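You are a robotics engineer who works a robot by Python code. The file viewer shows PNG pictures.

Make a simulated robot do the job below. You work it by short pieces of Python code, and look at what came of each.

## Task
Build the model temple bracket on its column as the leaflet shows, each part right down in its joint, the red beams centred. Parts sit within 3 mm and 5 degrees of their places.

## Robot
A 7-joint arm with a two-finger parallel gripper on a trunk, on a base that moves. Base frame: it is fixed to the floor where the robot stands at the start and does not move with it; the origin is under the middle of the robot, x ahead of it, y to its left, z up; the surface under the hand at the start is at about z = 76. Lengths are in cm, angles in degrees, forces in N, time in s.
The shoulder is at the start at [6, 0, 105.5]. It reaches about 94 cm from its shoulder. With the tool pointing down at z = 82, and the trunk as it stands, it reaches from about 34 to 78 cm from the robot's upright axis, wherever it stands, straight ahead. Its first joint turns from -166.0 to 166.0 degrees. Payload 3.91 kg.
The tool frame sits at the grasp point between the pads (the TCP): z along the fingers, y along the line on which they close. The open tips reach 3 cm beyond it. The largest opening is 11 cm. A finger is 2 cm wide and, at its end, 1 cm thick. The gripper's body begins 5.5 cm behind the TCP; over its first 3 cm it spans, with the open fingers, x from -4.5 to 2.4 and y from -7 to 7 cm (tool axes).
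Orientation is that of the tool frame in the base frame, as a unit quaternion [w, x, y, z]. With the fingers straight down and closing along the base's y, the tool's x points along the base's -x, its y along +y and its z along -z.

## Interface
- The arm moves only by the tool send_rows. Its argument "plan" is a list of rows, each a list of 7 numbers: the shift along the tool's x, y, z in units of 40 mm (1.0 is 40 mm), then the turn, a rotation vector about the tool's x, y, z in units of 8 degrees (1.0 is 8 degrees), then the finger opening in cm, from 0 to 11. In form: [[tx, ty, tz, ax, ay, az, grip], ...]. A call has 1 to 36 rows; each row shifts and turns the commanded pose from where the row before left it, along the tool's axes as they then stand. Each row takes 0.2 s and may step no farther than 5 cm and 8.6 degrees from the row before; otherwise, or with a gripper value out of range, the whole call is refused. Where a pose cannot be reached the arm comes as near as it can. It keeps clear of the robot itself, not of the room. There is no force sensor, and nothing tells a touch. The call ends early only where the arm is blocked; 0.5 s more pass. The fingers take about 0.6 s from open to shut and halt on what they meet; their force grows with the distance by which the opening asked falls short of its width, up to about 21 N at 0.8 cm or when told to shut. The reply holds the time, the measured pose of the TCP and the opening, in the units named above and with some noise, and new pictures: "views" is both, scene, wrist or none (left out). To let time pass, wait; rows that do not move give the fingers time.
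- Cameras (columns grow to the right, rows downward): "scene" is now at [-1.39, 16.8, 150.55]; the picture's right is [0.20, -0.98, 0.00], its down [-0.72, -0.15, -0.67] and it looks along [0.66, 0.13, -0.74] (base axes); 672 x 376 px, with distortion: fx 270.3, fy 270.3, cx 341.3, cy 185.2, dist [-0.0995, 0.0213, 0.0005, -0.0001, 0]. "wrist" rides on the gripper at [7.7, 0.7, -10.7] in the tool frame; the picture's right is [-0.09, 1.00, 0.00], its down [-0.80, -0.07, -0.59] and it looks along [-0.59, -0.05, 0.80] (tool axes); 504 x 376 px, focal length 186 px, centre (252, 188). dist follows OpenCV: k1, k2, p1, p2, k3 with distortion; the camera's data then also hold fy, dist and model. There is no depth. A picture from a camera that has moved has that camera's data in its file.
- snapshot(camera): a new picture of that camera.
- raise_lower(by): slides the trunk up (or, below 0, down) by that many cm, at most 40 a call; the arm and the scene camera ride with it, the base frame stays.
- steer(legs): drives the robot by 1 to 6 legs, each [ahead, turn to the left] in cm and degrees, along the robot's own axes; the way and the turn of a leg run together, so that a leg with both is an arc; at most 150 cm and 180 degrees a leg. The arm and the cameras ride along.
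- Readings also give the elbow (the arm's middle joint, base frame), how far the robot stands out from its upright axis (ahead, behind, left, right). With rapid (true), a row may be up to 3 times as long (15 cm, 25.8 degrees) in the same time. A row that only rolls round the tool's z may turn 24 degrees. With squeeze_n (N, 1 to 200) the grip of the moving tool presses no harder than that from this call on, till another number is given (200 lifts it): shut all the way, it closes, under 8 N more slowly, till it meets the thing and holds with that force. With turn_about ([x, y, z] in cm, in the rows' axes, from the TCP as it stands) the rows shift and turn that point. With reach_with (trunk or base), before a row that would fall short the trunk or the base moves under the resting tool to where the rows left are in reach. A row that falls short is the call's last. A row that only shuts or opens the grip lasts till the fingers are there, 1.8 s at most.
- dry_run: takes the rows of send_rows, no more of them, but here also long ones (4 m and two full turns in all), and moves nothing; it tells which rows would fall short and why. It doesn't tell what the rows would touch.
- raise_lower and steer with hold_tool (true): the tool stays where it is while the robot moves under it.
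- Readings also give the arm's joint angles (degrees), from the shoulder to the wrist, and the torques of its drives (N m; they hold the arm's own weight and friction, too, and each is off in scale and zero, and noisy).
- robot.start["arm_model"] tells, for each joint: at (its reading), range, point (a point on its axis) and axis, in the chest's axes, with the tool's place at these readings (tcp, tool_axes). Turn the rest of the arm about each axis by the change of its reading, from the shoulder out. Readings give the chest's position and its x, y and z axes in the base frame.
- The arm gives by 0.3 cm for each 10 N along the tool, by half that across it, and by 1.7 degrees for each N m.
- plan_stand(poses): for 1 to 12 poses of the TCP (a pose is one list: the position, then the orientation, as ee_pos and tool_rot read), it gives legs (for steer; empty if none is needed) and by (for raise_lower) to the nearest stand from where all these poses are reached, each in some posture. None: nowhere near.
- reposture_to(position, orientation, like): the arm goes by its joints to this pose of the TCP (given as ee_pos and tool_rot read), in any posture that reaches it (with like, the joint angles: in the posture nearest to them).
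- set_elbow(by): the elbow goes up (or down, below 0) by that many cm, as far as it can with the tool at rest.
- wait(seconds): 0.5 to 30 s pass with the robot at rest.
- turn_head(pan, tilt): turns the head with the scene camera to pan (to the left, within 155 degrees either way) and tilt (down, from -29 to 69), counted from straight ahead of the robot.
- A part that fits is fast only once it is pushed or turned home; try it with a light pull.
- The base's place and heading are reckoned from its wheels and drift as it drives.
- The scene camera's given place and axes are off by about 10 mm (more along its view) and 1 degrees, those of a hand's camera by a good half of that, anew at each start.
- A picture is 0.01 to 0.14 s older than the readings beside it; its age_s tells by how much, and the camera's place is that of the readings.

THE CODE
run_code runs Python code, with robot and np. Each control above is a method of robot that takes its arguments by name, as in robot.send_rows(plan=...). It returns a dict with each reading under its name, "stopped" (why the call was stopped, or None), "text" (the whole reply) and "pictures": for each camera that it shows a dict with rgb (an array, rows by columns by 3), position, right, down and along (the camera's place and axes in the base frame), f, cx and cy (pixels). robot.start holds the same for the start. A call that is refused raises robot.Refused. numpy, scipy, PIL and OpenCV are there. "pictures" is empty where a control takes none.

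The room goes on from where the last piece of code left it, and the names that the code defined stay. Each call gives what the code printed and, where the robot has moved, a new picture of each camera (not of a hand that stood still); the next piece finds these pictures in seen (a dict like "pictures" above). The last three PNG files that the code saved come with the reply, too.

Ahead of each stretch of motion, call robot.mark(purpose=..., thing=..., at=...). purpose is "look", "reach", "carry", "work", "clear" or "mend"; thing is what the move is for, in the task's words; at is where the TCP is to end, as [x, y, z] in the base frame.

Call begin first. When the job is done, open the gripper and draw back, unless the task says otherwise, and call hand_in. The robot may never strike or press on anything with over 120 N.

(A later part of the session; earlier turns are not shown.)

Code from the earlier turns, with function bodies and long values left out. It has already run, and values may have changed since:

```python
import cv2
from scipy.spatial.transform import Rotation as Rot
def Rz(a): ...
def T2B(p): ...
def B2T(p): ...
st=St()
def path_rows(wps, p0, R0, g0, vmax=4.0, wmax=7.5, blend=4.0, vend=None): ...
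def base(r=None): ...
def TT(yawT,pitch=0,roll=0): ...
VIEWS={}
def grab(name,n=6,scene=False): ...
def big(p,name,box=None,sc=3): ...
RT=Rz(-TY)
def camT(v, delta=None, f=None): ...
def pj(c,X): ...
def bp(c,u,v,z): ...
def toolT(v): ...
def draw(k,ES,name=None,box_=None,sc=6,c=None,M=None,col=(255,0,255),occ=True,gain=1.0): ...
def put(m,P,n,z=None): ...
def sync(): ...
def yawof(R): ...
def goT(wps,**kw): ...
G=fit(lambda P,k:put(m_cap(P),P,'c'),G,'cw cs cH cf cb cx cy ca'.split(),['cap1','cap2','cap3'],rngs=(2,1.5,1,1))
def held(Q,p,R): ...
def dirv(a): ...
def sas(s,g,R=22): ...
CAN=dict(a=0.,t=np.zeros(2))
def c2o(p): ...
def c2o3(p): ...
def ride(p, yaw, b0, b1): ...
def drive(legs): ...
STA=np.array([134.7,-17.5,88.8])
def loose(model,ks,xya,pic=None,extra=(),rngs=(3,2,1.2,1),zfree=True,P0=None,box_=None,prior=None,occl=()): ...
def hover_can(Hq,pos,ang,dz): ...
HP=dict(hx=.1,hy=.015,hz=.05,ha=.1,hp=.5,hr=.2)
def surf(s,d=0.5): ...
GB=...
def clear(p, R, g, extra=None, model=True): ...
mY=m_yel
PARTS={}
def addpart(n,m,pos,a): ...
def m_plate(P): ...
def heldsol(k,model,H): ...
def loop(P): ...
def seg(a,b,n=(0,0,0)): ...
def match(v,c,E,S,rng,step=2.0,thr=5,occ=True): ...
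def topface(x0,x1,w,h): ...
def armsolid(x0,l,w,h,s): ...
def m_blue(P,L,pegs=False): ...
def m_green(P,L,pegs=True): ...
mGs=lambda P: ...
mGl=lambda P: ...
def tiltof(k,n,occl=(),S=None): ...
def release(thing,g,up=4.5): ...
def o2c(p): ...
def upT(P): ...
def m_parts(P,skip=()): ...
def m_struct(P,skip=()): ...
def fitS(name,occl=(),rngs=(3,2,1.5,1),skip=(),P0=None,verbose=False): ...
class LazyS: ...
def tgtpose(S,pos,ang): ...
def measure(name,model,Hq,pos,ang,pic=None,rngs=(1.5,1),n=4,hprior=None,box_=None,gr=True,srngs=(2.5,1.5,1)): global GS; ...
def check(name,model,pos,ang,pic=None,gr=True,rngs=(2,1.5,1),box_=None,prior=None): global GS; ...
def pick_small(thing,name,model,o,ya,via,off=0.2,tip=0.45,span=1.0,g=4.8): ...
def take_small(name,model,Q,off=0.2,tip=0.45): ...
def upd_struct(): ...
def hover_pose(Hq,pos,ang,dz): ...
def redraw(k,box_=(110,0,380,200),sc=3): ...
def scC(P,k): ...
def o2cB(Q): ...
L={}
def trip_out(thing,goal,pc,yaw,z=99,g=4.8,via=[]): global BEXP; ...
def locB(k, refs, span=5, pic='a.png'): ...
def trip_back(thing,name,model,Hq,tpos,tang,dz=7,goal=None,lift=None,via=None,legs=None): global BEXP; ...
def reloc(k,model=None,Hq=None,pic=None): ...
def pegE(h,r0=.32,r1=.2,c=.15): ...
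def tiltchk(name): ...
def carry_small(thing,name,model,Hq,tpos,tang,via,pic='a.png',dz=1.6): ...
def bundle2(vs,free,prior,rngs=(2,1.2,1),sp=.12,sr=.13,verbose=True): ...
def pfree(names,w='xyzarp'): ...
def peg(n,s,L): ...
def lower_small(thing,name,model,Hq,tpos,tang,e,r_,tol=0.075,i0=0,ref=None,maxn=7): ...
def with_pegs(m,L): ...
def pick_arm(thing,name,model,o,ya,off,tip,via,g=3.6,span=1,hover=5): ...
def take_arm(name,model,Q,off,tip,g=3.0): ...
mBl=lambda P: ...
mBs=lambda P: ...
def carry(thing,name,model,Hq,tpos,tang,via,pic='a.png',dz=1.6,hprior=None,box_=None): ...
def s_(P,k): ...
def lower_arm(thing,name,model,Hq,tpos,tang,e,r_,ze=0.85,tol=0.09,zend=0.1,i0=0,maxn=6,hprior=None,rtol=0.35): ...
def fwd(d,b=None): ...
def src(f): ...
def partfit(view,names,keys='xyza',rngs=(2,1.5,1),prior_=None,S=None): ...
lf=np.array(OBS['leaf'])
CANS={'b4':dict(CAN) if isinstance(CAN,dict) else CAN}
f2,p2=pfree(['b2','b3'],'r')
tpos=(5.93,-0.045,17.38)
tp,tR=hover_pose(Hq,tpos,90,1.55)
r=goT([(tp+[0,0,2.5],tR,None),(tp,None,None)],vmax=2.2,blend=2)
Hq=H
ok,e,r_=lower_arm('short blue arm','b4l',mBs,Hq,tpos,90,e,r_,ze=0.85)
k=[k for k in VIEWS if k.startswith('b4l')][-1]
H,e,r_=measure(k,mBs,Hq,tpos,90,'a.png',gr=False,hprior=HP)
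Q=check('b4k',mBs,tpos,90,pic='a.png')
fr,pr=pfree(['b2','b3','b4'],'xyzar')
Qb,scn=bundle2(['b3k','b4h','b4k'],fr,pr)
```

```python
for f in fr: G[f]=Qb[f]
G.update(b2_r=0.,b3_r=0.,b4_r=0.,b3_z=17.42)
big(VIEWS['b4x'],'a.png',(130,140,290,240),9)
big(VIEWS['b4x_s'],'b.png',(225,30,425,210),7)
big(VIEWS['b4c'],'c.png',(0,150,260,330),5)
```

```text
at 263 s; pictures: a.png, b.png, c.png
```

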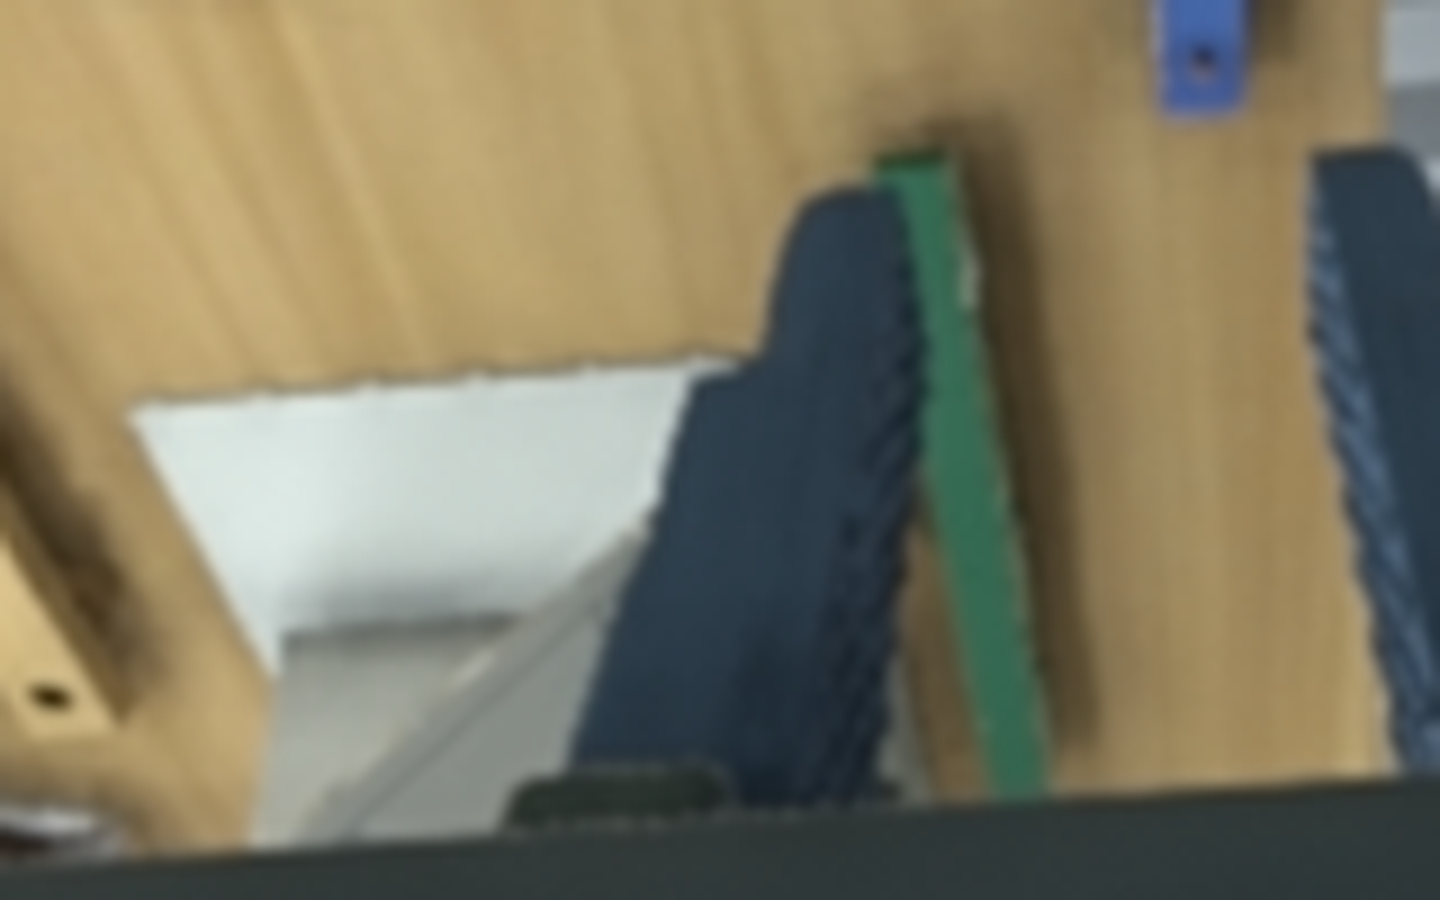

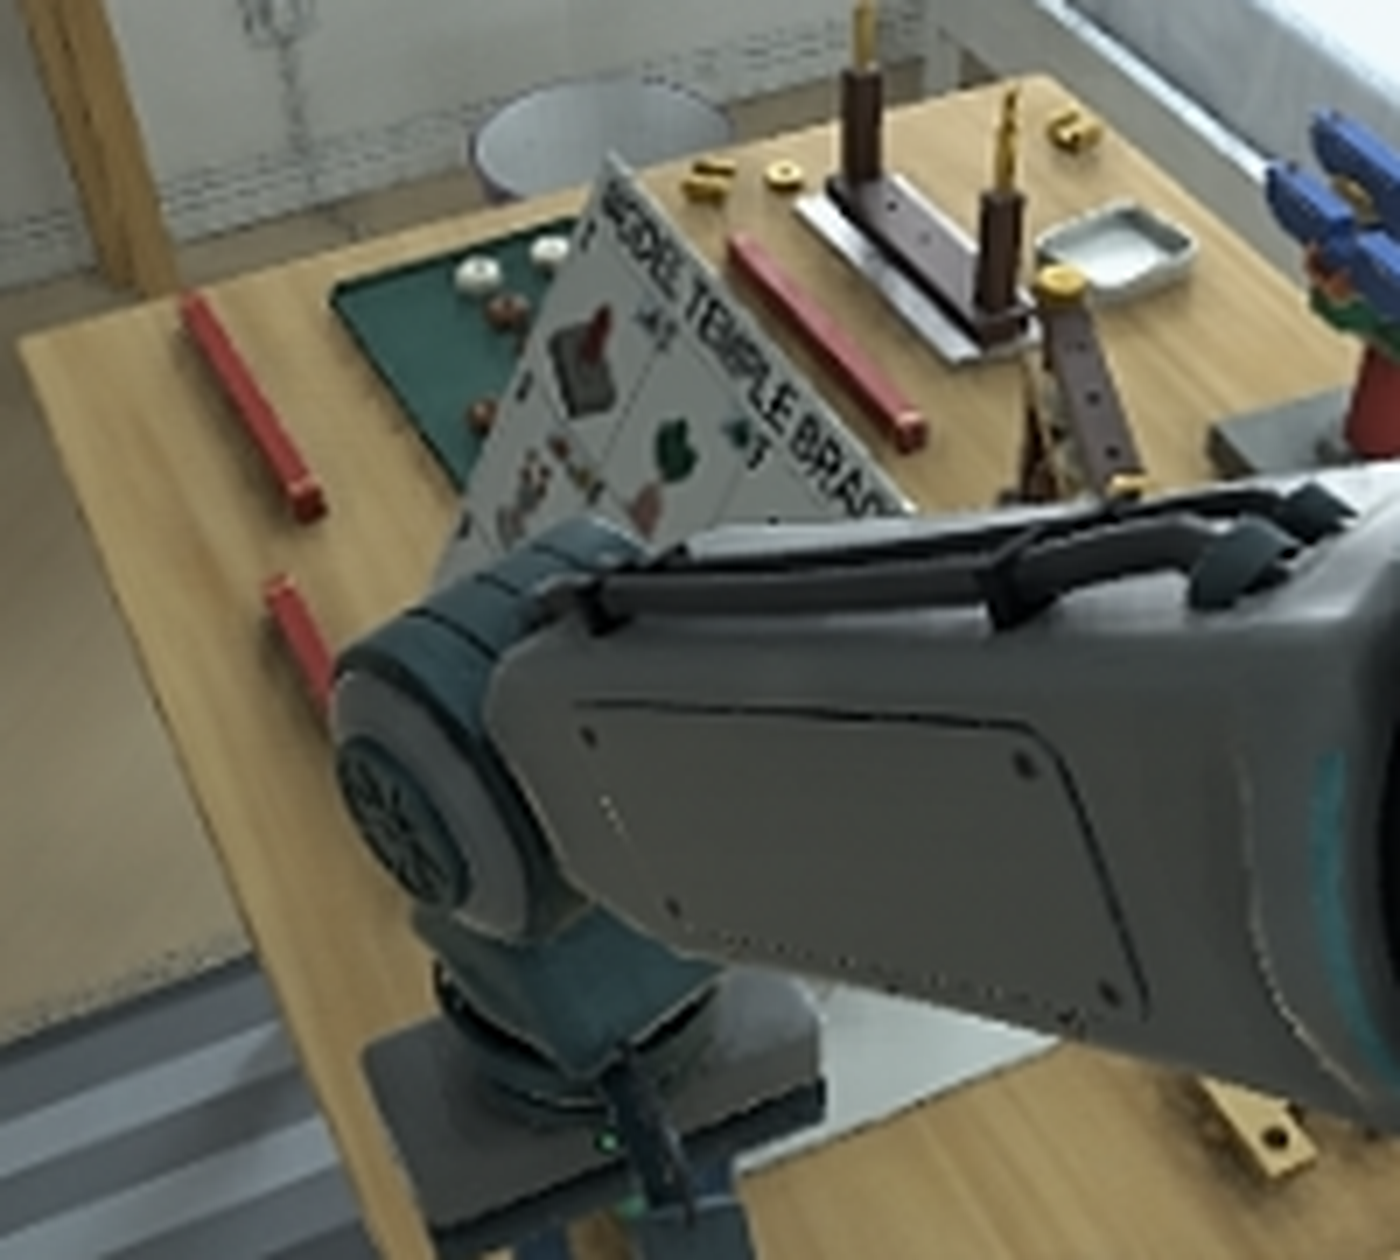

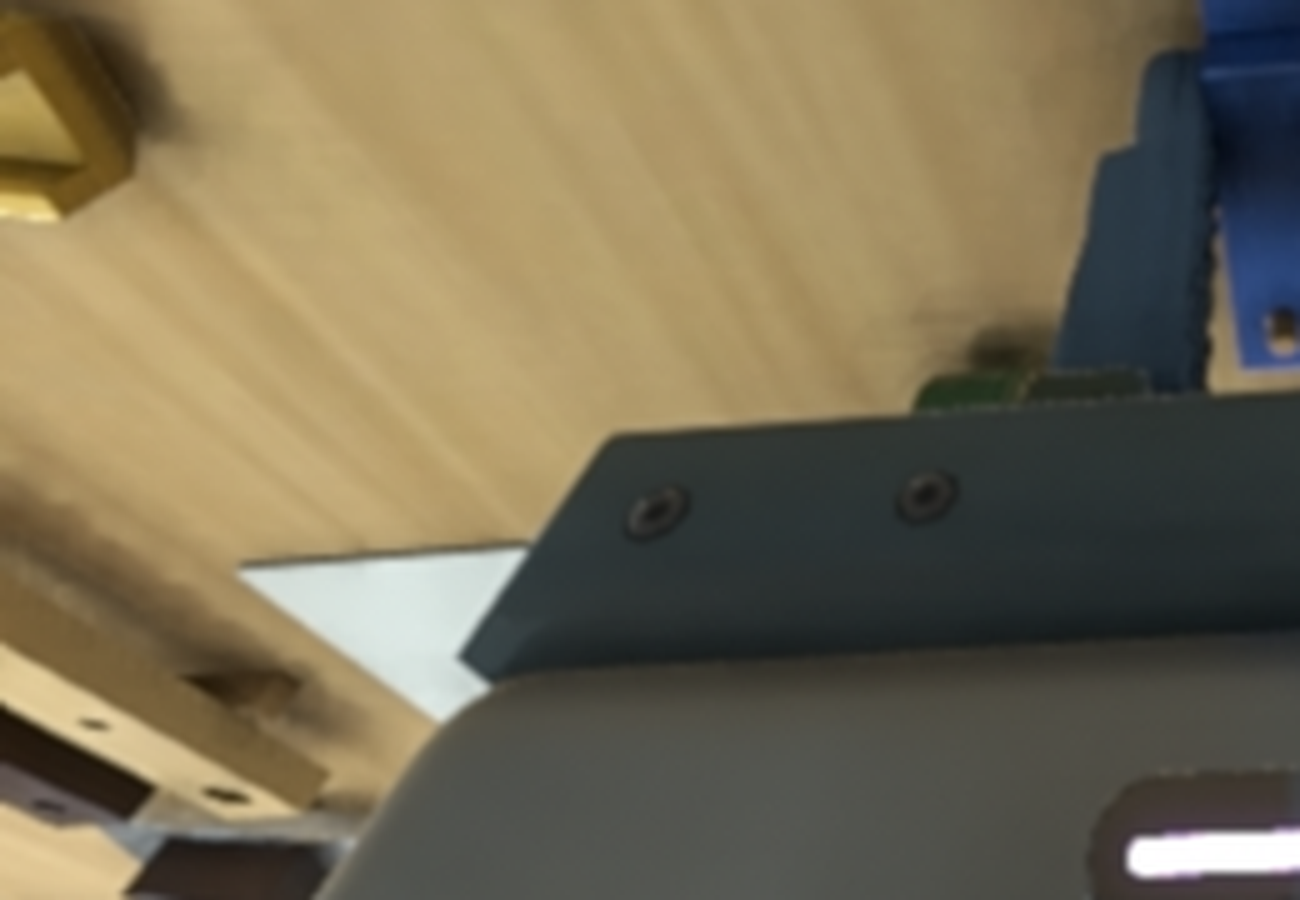

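```python
def o2cC(p,C): return np.r_[Rz(-C['a'])[:2,:2]@(np.array(p[:2])-C['t']),p[2:]]
C=CANS['b4']
def px(x,y,box_,sc): return (x+.5)/sc-.5+box_[0],(y+.5)/sc-.5+box_[1]
c=camT(VIEWS['b4x']); B=(130,140)
for n,x,y,z in [('g end L',876,172,78.2),('g end R',948,168,78.2),('g far L',990,795,78.2),('g far R',1048,792,78.2),('leaf foot',130,410,75.9),('leaf foot2',745,355,75.9),('leaf front',935,790,75.8),('leaf front',902,650,75.8)]:
    print(n,o2cC(bp(c,*px(x,y,B,9),z),C).round(2))
c=camT(VIEWS['b4x_s']); B=(225,30)
for n,x,y,z in [('R1 far',192,297,78),('R1 near',308,490,78),('R2 far',277,582,78),('R3 far',738,240,78),('R3 near',910,420,78),('corner',20,342,75.7),('corner',1045,72,75.7),('leaf top',612,150,101),('Y5',708,178,77),('Y4',1073,128,77)]:
    print(n,o2cC(bp(c,*px(x,y,B,7),z),C).round(2))
big(VIEWS['b4s_s'],'b.png',(225,30,425,210),7)
big(VIEWS['S0'],'a.png',None,2)
```

```text
g end L [ 34.91 -17.15  78.2 ]
g end R [ 33.24 -17.05  78.2 ]
g far L [35.56  4.36 78.2 ]
g far R [33.76  4.46 78.2 ]
leaf foot [ 56.79 -11.32  75.9 ]
leaf foot2 [ 39.86 -11.06  75.9 ]
leaf front [37.82  6.59 75.8 ]
leaf front [37.74  0.21 75.8 ]
R1 far [36.65 70.01 78.  ]
R1 near [37.   45.13 78.  ]
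R2 far [32.62 37.63 78.  ]
R3 far [72.93 58.09 78.  ]
R3 near [73.16 33.82 78.  ]
corner [24.83 74.71 75.7 ]
corner [108.35  73.46  75.7 ]
leaf top [ 54.3   33.16 101.  ]
Y5 [75.52 68.51 77.  ]
Y4 [103.87  62.48  77.  ]
at 263 s; pictures: b.png, a.png
```

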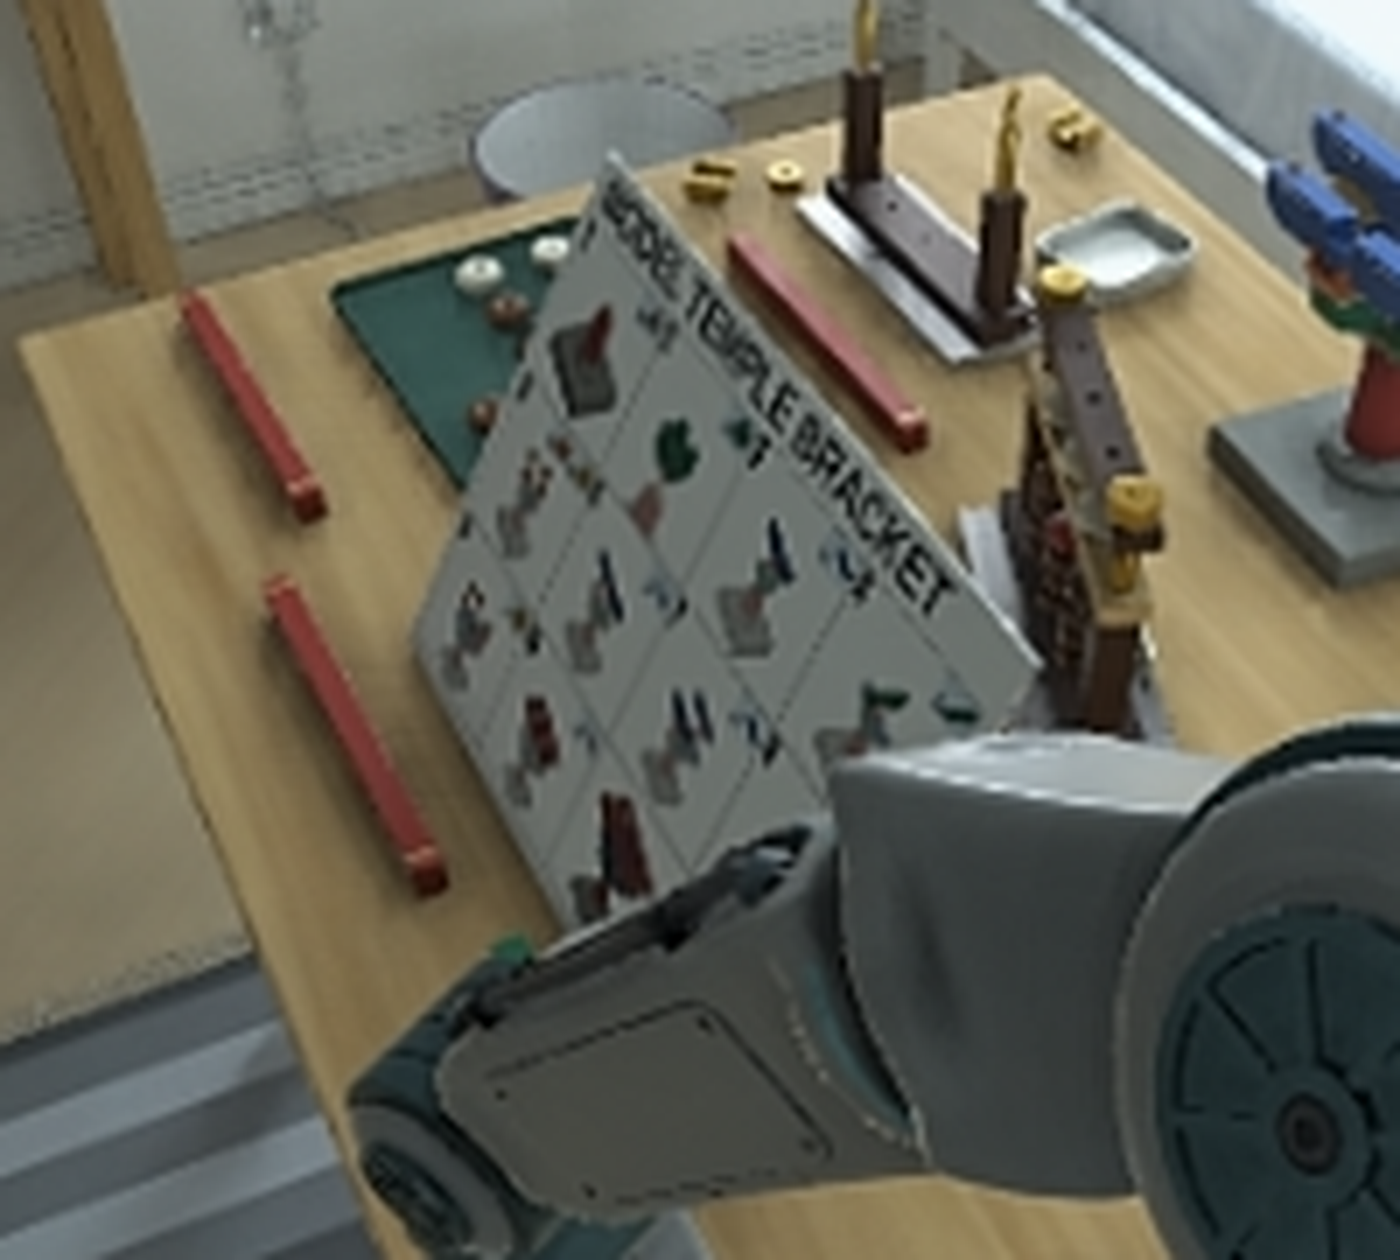

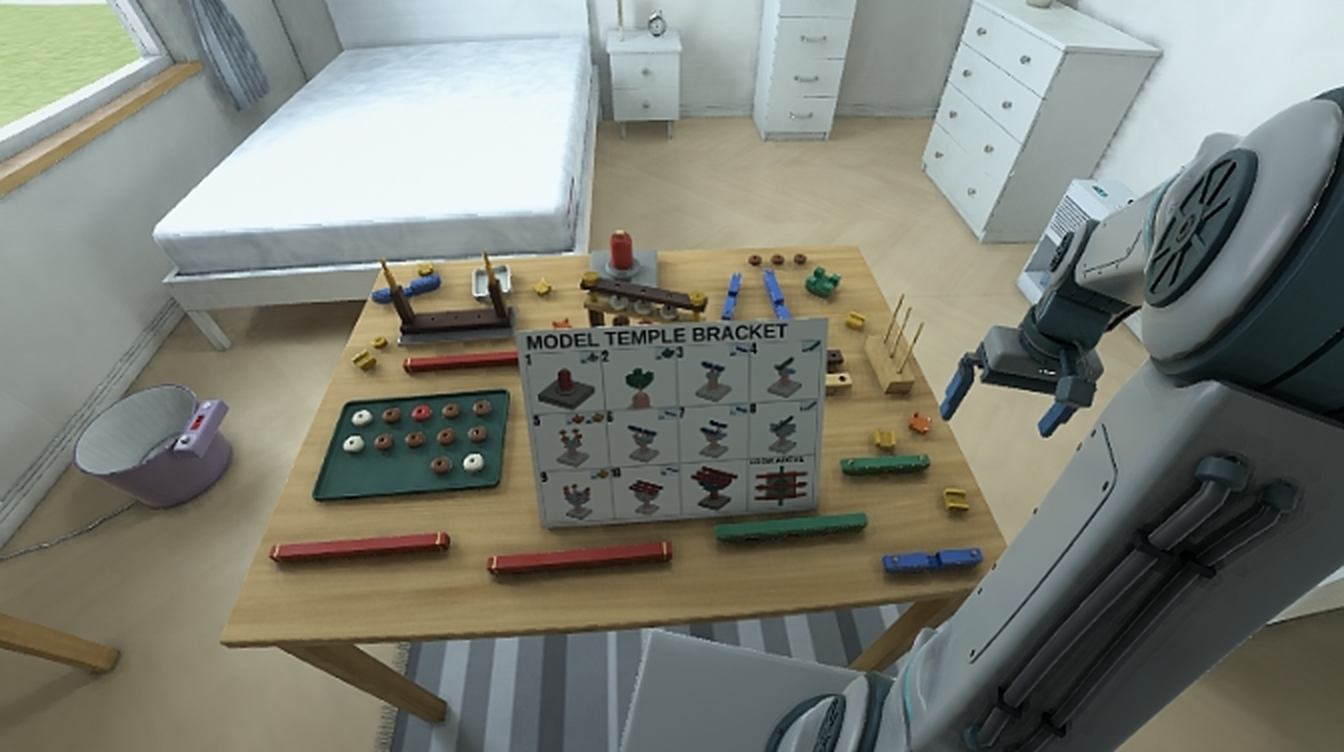

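```python
L['GL']=np.array([34.39,-5.7,88.45]); G['Lgl']=22.86
sync()
goalG=(24,-68,-1.3)
q,y=ride([34.3,-21,101.8],88.4,base(),goalG); print(q,y,B2T(st.p))
robot.mark(purpose='reach',thing='long green arm',at=list(T2B(c2o3([34.3,-8.7,79.9]))))
r=goT([(q,y,3.4)]); assert not r['stopped']
drive(sas(base(),c2o(goalG))); BEXP=np.array(goalG,float)
grab('glx',scene=True)
locB('glx',[(mGl,L['GL']),(mY,L['Y8']),(mY,L['Y7'])])
```

```text
[ 97.43162276  -6.70437537 101.8       ] 172.60000000000002 [112.02973666  18.66365732 101.85773547]
t 267.0 T [ 97.35  -6.7  101.71] yaw 173.09 tilt [-0.26  0.19] err [-0.09  0.01 -0.09] grip 3.38 J [-56.6, 23.8, 36.5, 105.7, -17.0, 55.8, 10.1] tq [-0.32, -15.09, 1.58, -7.82, -0.14, -0.02, -0.1]
stop None leg 2 base [ 29.95 -60.43  -7.  ] chest z [0.0042, -0.0221, 0.9997]
t 277.1 T [ 45.23 -15.16 101.86] yaw 82.80 tilt [0.17 0.33] err [ 0.36 -0.48  0.06] grip 3.38 J [-58.9, 28.0, 35.3, 101.7, -19.0, 57.3, 11.8] tq [-0.59, -16.01, 2.29, -7.26, -0.12, -0.08, -0.06]
coarse [  8.48  48.68 -14.19  -6.7 ]
ox=48.746(0.01) oy=-14.208(0.01) oa=-6.956(0.05) oz=75.679(0.06)
   {'glx': (221, 0.29)}
CAN -6.96 [11.95 11.92]
base canonical [ 2.663e+01 -6.963e+01 -4.000e-02]
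at 277 s; pictures: scene, wrist, a.png
```

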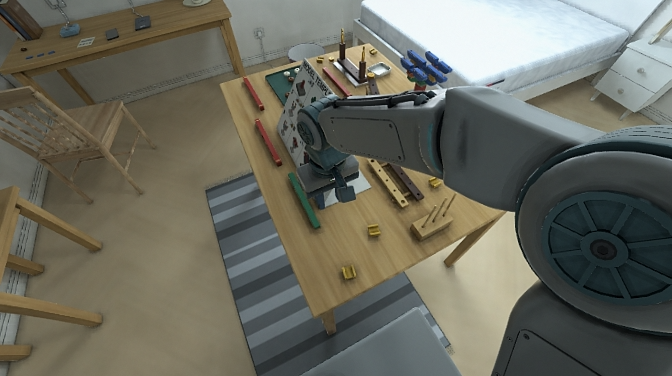

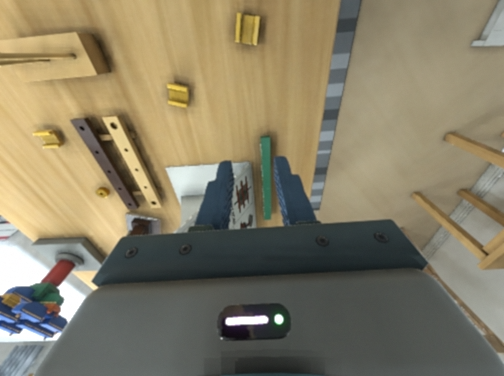

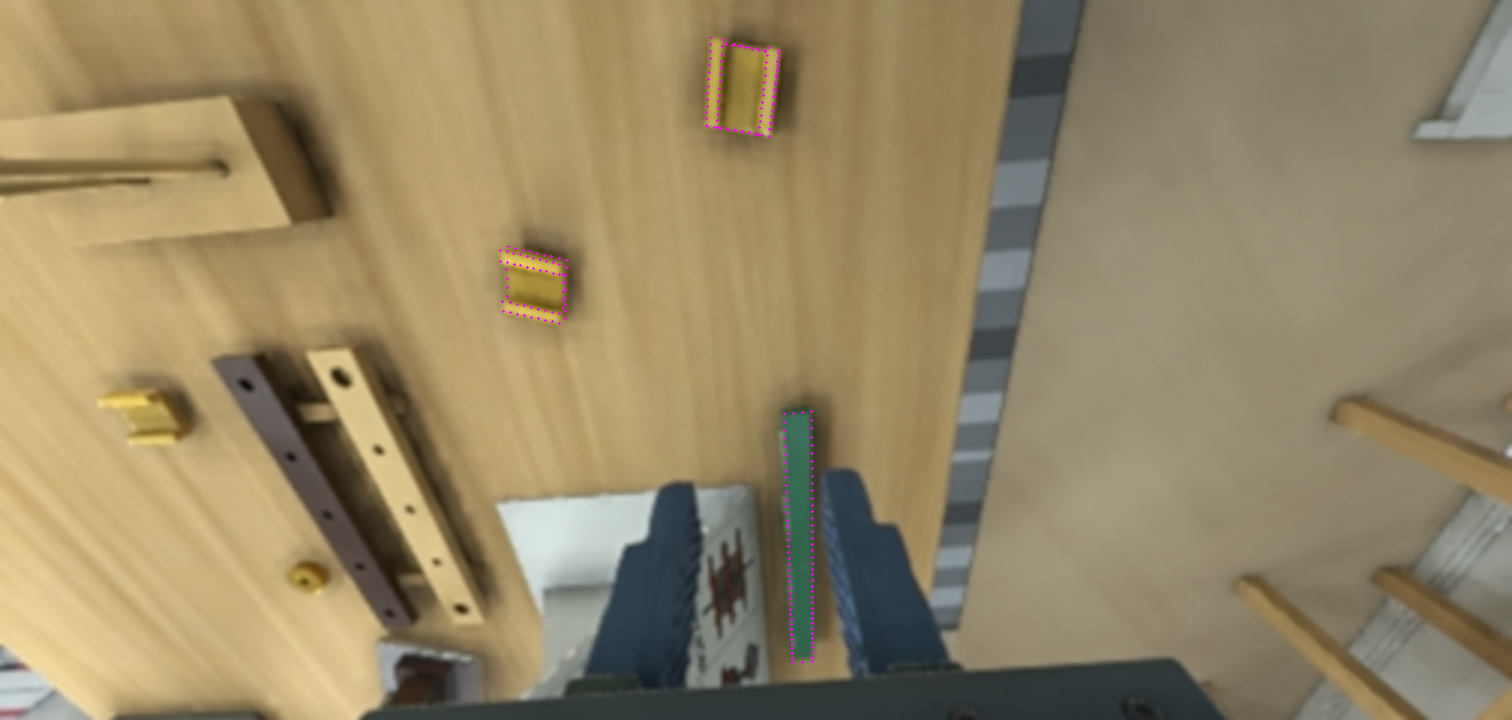

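```python
o=c2o(L['GL'])
Q=loose(mGl,['glx'],o,rngs=(2,1.5,1),extra=('Lgl',),zfree=False)
print(o2c([Q['ox'],Q['oy'],Q['oa']]))
big(VIEWS['glx'],'a.png',(160,130,290,240),10)
c=camT(VIEWS['glx']); print(o2cC(c['t'],CAN))
def onY(c,u,v,Y):
    a=o2cC(c['t'],CAN); b=o2cC(bp(c,u,v,75.7),CAN); t=(Y-a[1])/(b[1]-a[1]); return a+t*(b-a)
# draw the OBS leaflet face
lfm=np.array([[c2o3(a),c2o3(b)] for a,b in [(lf[0],lf[1]),(lf[0],lf[4]),(lf[0],lf[3]),(lf[1],lf[5])]])
draw('glx',(lfm,[]),'b.png',(110,130,290,280),7)
draw('glx_s',(lfm,[]),'c.png',(250,40,400,220),7,occ=False)
```

```text
ox=45.391(0.02) oy=1.885(0.09) oa=81.815(0.18) Lgl=22.474(0.18)
   {'glx': (85, 0.23)}
[34.41166875 -5.90830506 88.77187943]
[ 35.85582594 -30.85122833 112.36316604]
at 277 s; pictures: a.png, b.png, c.png
```

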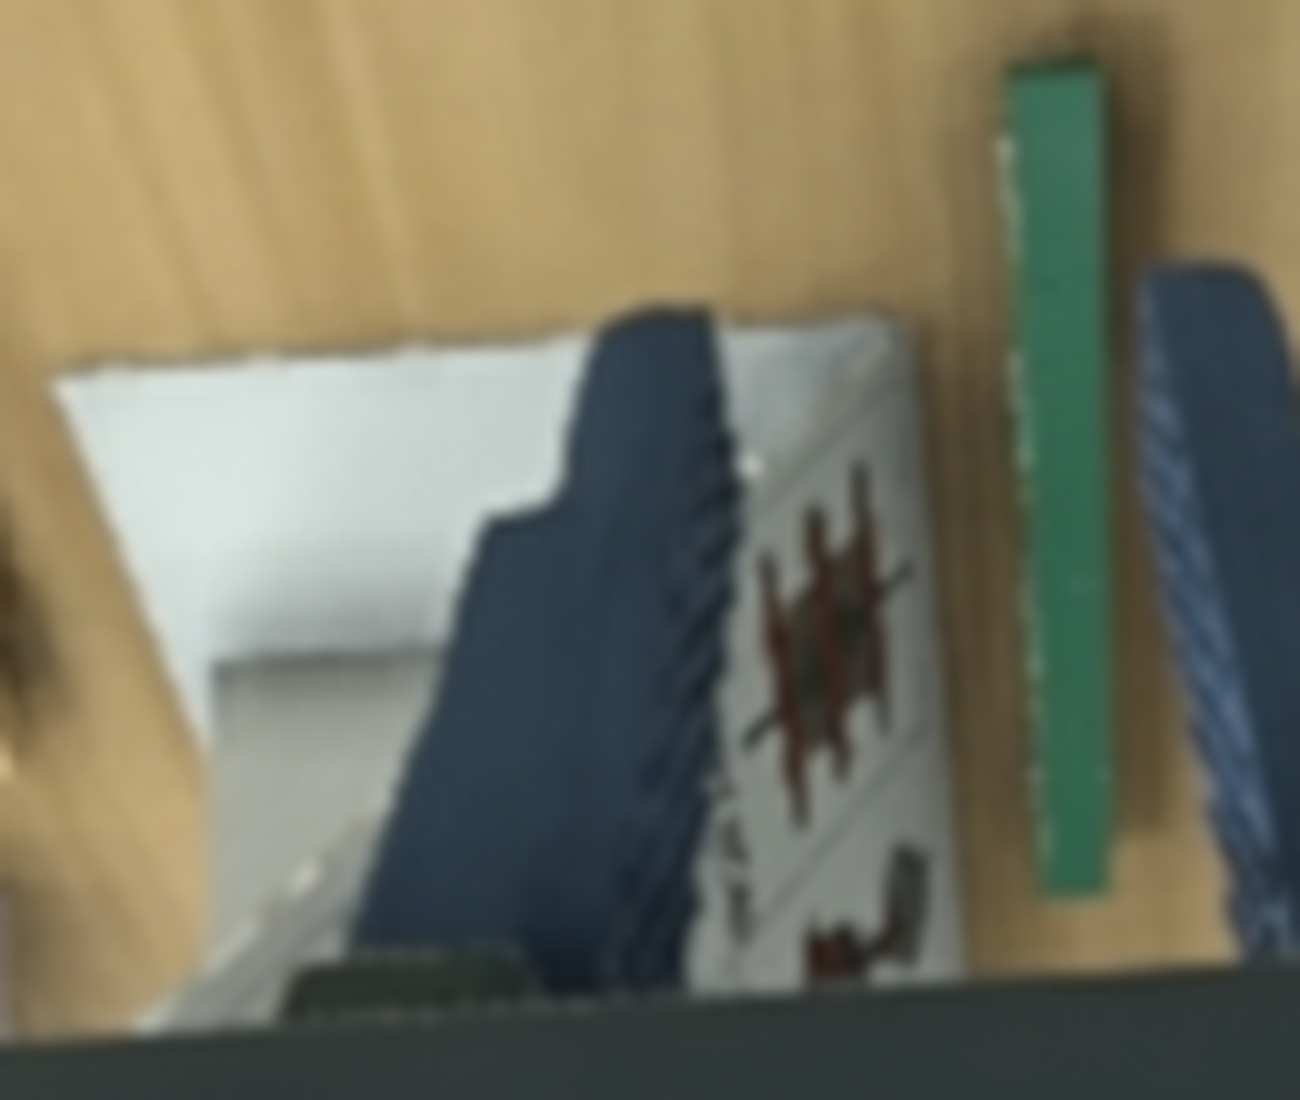

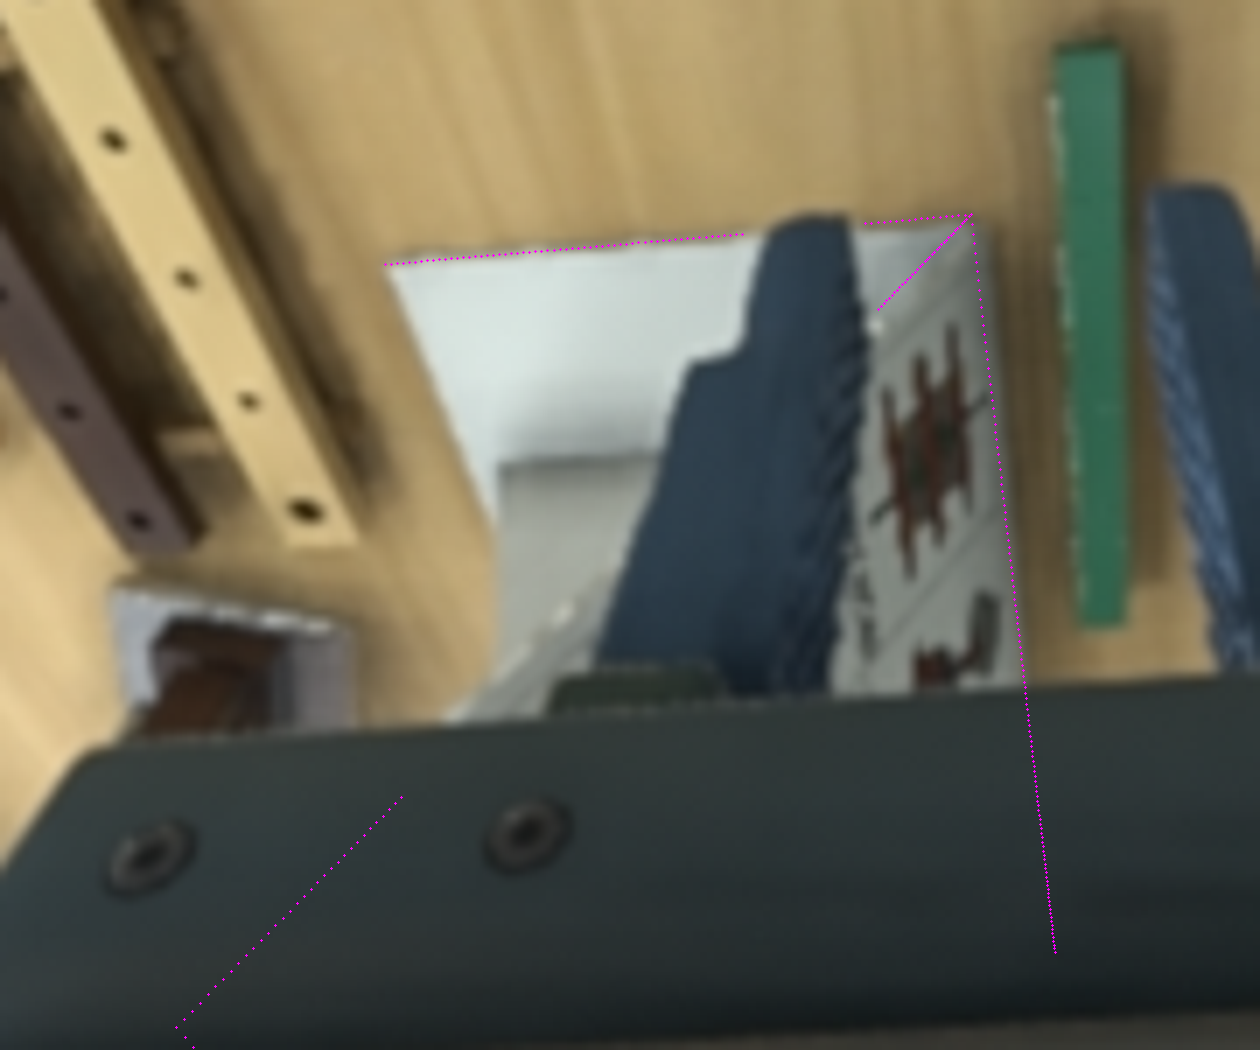

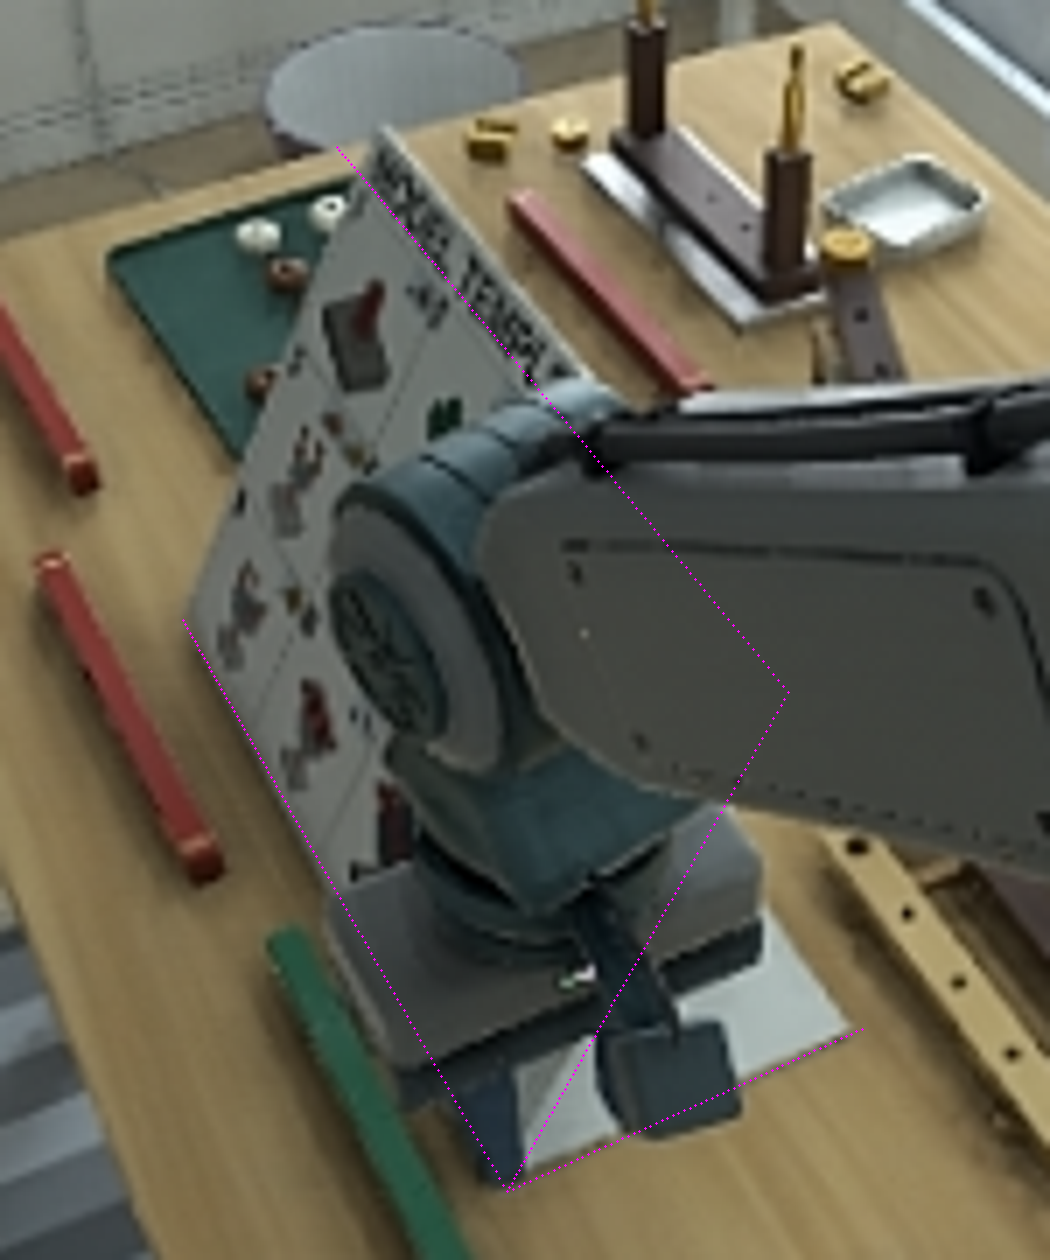

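```python
for x,y in[(915,325),(760,495),(340,905),(205,1025)]: print(onY(c,*px(x,y,(160,130),10),-10.9).round(2))
L['GL']=o2c([Q['ox'],Q['oy'],Q['oa']]); G['Lgl']=22.6
sync(); o=c2o(L['GL'])
Q=pick_arm('long green arm','gl',mGl,o,o[2],-3.0,1.3,via=[],g=3.2,hover=6)
```

```text
[ 37.41 -10.9   76.11]
[ 40.48 -10.9   82.36]
[ 46.3  -10.9   92.61]
[ 47.72 -10.9   94.79]
t 279.8 T [44.94 -1.11 85.74] yaw 81.73 tilt [ 0.07 -0.01] err [-0.02 -0.03 -0.21] grip 3.26 J [-73.6, 58.8, 26.8, 73.2, -27.8, 55.8, 16.4] tq [-0.43, -24.76, 2.79, -6.4, -0.22, -0.09, 0.03]
coarse [10.02 45.49  1.89 81.82]
ox=45.438(0.01) oy=1.898(0.01) oa=82.075(0.07) oz=75.970(0.10)
   {'gla': (130, 0.15)}
at 280 s; pictures: scene, wrist, a.png
```

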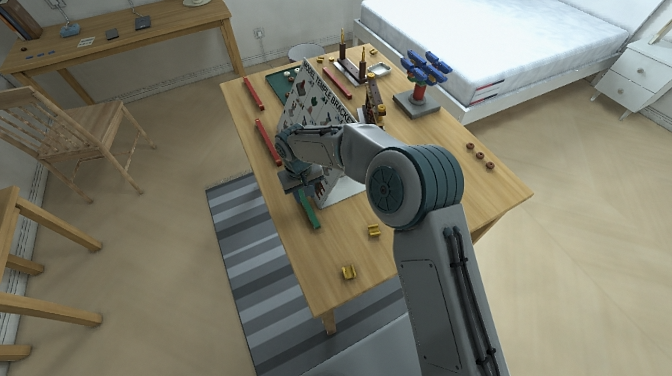

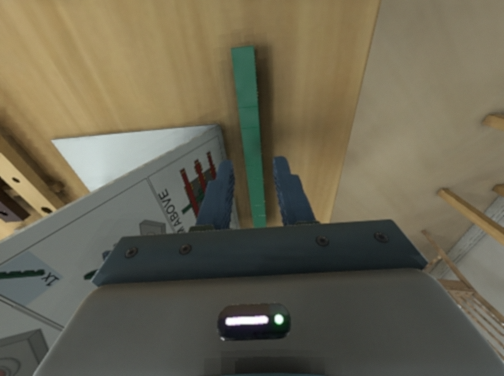

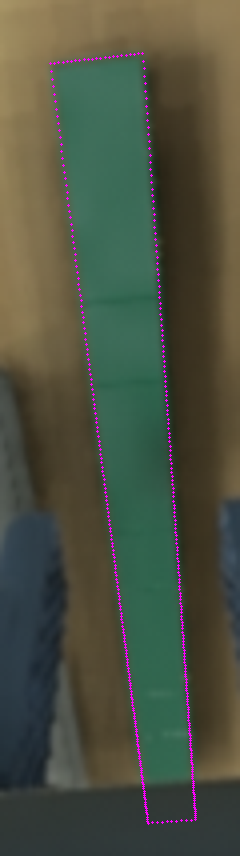

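```python
print(GB.min(0),GB.max(0))
v=VIEWS['gla']; c=camT(v); p,R=toolT(v)
def onTool(u,w,z):
    a=R.T@(c['t']-p); b=R.T@(bp(c,u,w,60)-p); t=(z-a[2])/(b[2]-a[2]); return a+t*(b-a)
print(onTool(122,237,-5.5),onTool(391,220,-5.5),onTool(93,283,-7),onTool(427,262,-7))
def profile(k,pos,Rm,x0,x1,w=0.6,z=2.48,step=0.02):
    v=VIEWS[k]; c=camT(v); xs=np.arange(x0,x1,step); ys=np.linspace(-w,w,13)
    P=np.array([[[x,y,z] for y in ys] for x in xs])@Rm.T+pos; u=pj(c,P).astype(np.float32)
    im=cv2.remap(v['rgb'].astype(np.float32),u[...,0],u[...,1],cv2.INTER_CUBIC); return xs,im.mean(1)
import matplotlib; matplotlib.use('Agg'); import matplotlib.pyplot as plt
```

```text
[ -5.2  -5.4 -25. ] [10.6  5.4 -5.5]
[ 2.20406365 -5.41677841 -5.5       ] [ 2.13186691  5.46462857 -5.5       ] [ 1.47950189 -6.059494   -7.        ] [ 1.58232986  5.96834292 -7.        ]
Traceback (most recent call last):
  File "code112", line 11, in <module>
    import matplotlib; matplotlib.use('Agg'); import matplotlib.pyplot as plt
    ^^^^^^^^^^^^^^^^^
ModuleNotFoundError: No module named 'matplotlib'
at 280 s; pictures: none, as the robot has not moved
```

```python
from scipy.ndimage import gaussian_filter1d as gf
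from scipy.signal import find_peaks
def seams(k,pos,Rm,x0=-11,x1=9,thr=0.8):
    xs,pr=profile(k,pos,Rm,x0,x1); g=pr.sum(1)/3; d=gf(g,2)-gf(g,25)
    for s in(-1,1):
        i,_=find_peaks(s*d,prominence=thr); print('dark' if s<0 else 'light',[(round(xs[j],2),round(d[j],1)) for j in i if abs(d[j])>thr])
seams('gla',np.array([Q['ox'],Q['oy'],Q['oz']]),Rz(Q['oa']))
Q2=loose(mGl,['gla'],(Q['ox'],Q['oy'],Q['oa']),rngs=(1.5,1),zfree=False)
seams('gla',np.array([Q2['ox'],Q2['oy'],Q2['oz']]),Rz(Q2['oa']))
draw('gla',put(mGl(Q),Q,'o',Q['oz']),'a.png',(215,35,295,235),6,gain=1.6)
```

```text
dark [(np.float64(-6.94), np.float32(-7.5)), (np.float64(-5.06), np.float32(-5.2)), (np.float64(-3.36), np.float32(-0.9)), (np.float64(-0.96), np.float32(-1.3)), (np.float64(4.56), np.float32(-1.6)), (np.float64(6.36), np.float32(-1.6)), (np.float64(7.22), np.float32(-1.6))]
light [(np.float64(-7.54), np.float32(1.9)), (np.float64(-6.12), np.float32(2.3)), (np.float64(-4.44), np.float32(1.0)), (np.float64(4.96), np.float32(4.5)), (np.float64(6.8), np.float32(4.9)), (np.float64(8.86), np.float32(1.3))]
ox=45.442(0.01) oy=1.892(0.01) oa=82.088(0.08)
   {'gla': (132, 0.32)}
dark [(np.float64(-6.88), np.float32(-7.5)), (np.float64(-4.96), np.float32(-5.2)), (np.float64(-3.24), np.float32(-0.9)), (np.float64(-0.8), np.float32(-1.3)), (np.float64(4.8), np.float32(-1.6)), (np.float64(6.62), np.float32(-1.7)), (np.float64(7.5), np.float32(-1.6))]
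light [(np.float64(-7.5), np.float32(1.9)), (np.float64(-6.04), np.float32(2.3)), (np.float64(-4.34), np.float32(1.0)), (np.float64(0.96), np.float32(0.8)), (np.float64(5.2), np.float32(4.5)), (np.float64(7.06), np.float32(5.0))]
at 280 s; pictures: a.png
```

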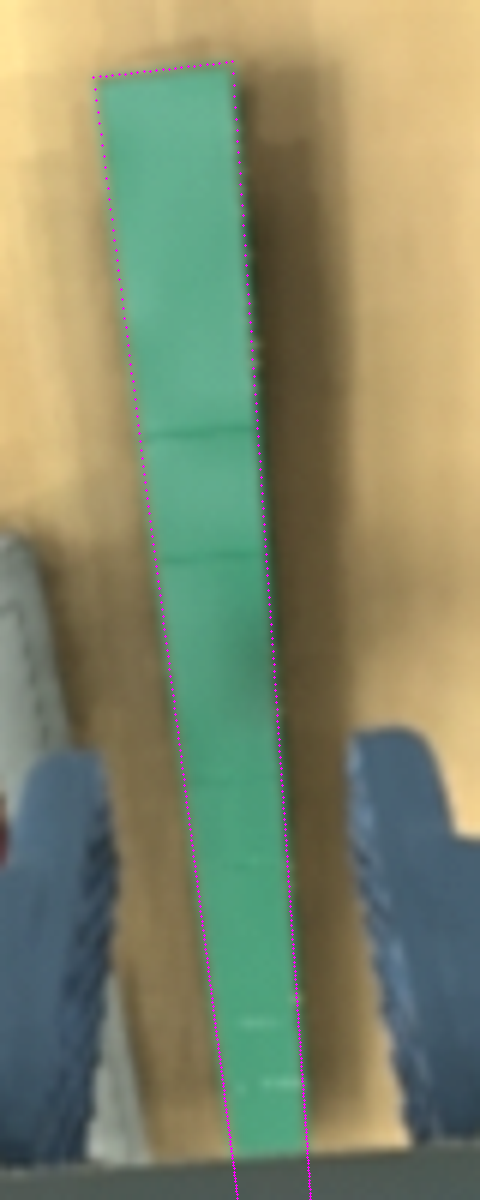

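```python
G['Lgl']=22.68; Q['ox'],Q['oy']=np.array([Q['ox'],Q['oy']])+0.04*dirv(Q['oa'])[:2]
Hq=take_arm('gl',mGl,Q,-3.0,1.3,g=2.9); print(Hq)
p,R=toolT(VIEWS['glc']); seams('glc',*held(Hq,p,R))
```

```text
t 281.9 T [44.88 -0.92 79.81] yaw 82.23 tilt [0.22 0.15] err [-0.15  0.11 -0.14] grip 1.76 J [-74.6, 64.2, 24.9, 72.2, -29.4, 51.0, 16.7] tq [-0.94, -24.69, 2.32, -6.38, -0.21, 0.07, -0.04]
hx=2.974(0.01) hy=-0.004(0.02) hz=-3.983(0.08) ha=0.089(0.12) hp=0.093(0.29) hr=0.001(0.20)
   {'glc': (69, 0.14)}
{'hx': 2.9738706419841137, 'hy': -0.004344003303001406, 'hz': -3.9830662123838865, 'ha': 0.08937151191402101, 'hp': 0.0933574761016535, 'hr': 0.0007882613798549862}
dark [(np.float64(-6.96), np.float32(-5.0)), (np.float64(-5.88), np.float32(-1.8)), (np.float64(-3.22), np.float32(-3.7)), (np.float64(-1.28), np.float32(-1.1)), (np.float64(-0.76), np.float32(-1.2)), (np.float64(0.54), np.float32(-1.7)), (np.float64(1.16), np.float32(-1.4)), (np.float64(2.94), np.float32(-8.8)), (np.float64(7.5), np.float32(-1.0))]
light [(np.float64(-8.66), np.float32(0.8)), (np.float64(-7.18), np.float32(2.3)), (np.float64(-6.4), np.float32(1.8)), (np.float64(-5.24), np.float32(1.7)), (np.float64(-4.9), np.float32(1.5)), (np.float64(-4.04), np.float32(1.7)), (np.float64(-1.02), np.float32(4.5)), (np.float64(0.86), np.float32(9.1)), (np.float64(2.56), np.float32(9.4)), (np.float64(6.38), np.float32(0.8)), (np.float64(8.36), np.float32(1.2))]
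at 282 s; pictures: scene, wrist, b.png
```

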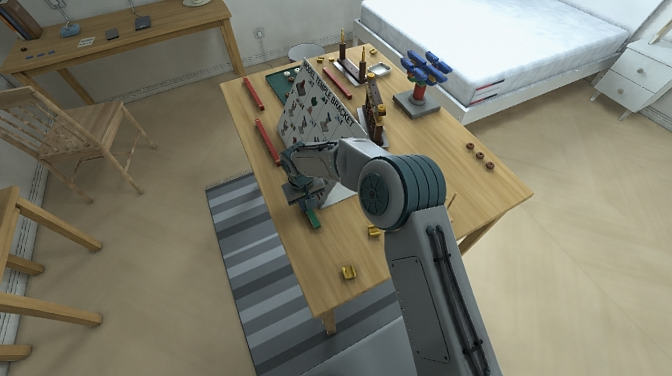

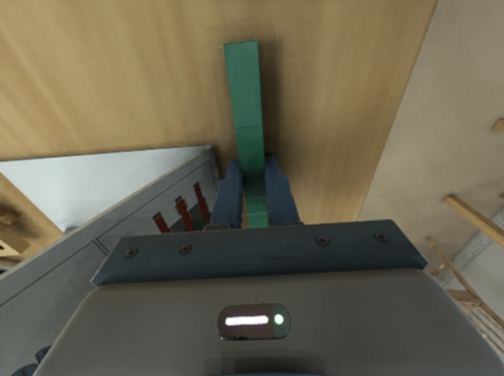

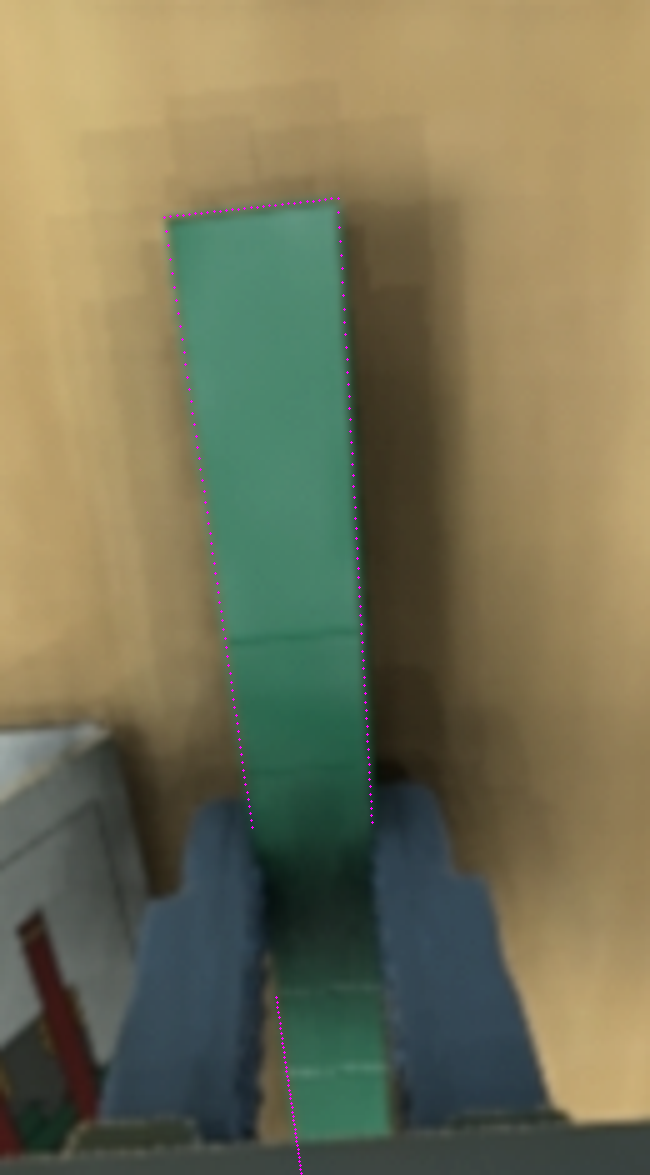

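```python
Hq.update(hz=-4.07,hp=0.,hy=0.,ha=0.05,hr=0.); G['awl']=1.785
def mGl(P):
    l=P['Lgl']/2;w=P['awl']/2;h=P['ah']
    return topface(-l,l,w,h),[np.vstack([armsolid(0,l,w,h,1),armsolid(0,l,w,h,-1)])]
seams('glc',*held(Hq,p,R))
def heldpts(model,Hq):
    q,Rq=held(Hq,np.zeros(3),np.eye(3)); return np.concatenate([surf(s,0.6) for s in model(G)[1]])@Rq.T+q
def pathclear(wps,extra=None,g=None,model=True,**kw):
    w=[(None if p is None else T2B(p),None if y is None else (TT(y) if np.isscalar(y) else RT.T@y),gg) for p,y,gg in wps]
    rows,_,_,_=path_rows(w,st.p,st.R,st.g,**kw); p=st.p.copy(); R=st.R.copy(); out={}
    for r in rows:
        p=p+R@np.array(r[:3])*4; R=R@Rot.from_rotvec(np.radians(np.array(r[3:6])*8)).as_matrix()
        pc=o2cC(B2T(p),CAN); Rc=Rz(-CAN['a'])@RT@R
        for k,x in clear(pc,Rc,r[6] if r[6]>0 else 1.8,extra,model).items():
            if x<out.get(k,(9,))[0]: out[k]=(x,pc.round(0).tolist())
    print(len(rows),'rows',out)
tposG=(-0.06,-0.08,17.38)
tp,tR=hover_can(Hq,tposG,180,6.5); print(tp,yawof(tR))
q,y=ride(tp,yawof(tR),base(),STA); print(o2cC(q,CAN),y)
p0=B2T(st.p)
via=[(p0+[0,0,6],None,None),(c2o3([35,-29,100]),None,None)]
pathclear(via+[(q,y,None)],heldpts(mGl,Hq),model=False,blend=5)
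goT(via+[(q,y,None)],blend=5,dry=True)
```

```text
dark [(np.float64(-6.92), np.float32(-5.0)), (np.float64(-5.82), np.float32(-1.8)), (np.float64(-3.14), np.float32(-3.6)), (np.float64(-1.22), np.float32(-1.1)), (np.float64(-0.68), np.float32(-1.2)), (np.float64(0.62), np.float32(-1.7)), (np.float64(1.24), np.float32(-1.4)), (np.float64(3.04), np.float32(-8.8)), (np.float64(7.62), np.float32(-1.0))]
light [(np.float64(-8.64), np.float32(0.8)), (np.float64(-7.14), np.float32(2.3)), (np.float64(-6.36), np.float32(1.8)), (np.float64(-5.2), np.float32(1.7)), (np.float64(-4.84), np.float32(1.5)), (np.float64(-3.98), np.float32(1.7)), (np.float64(-0.96), np.float32(4.5)), (np.float64(0.94), np.float32(9.0)), (np.float64(2.66), np.float32(9.4)), (np.float64(6.5), np.float32(0.8)), (np.float64(8.46), np.float32(0.9))]
[100.70534729  16.68248237 103.65      ] 176.89999999999998
[ 60.12180535 -34.95459202 103.65      ] 81.09999999999998
17 rows {'leaf': (2.8, [34.0, -9.0, 81.0])}
17 every row is in reach
at 282 s; pictures: scene, wrist
```

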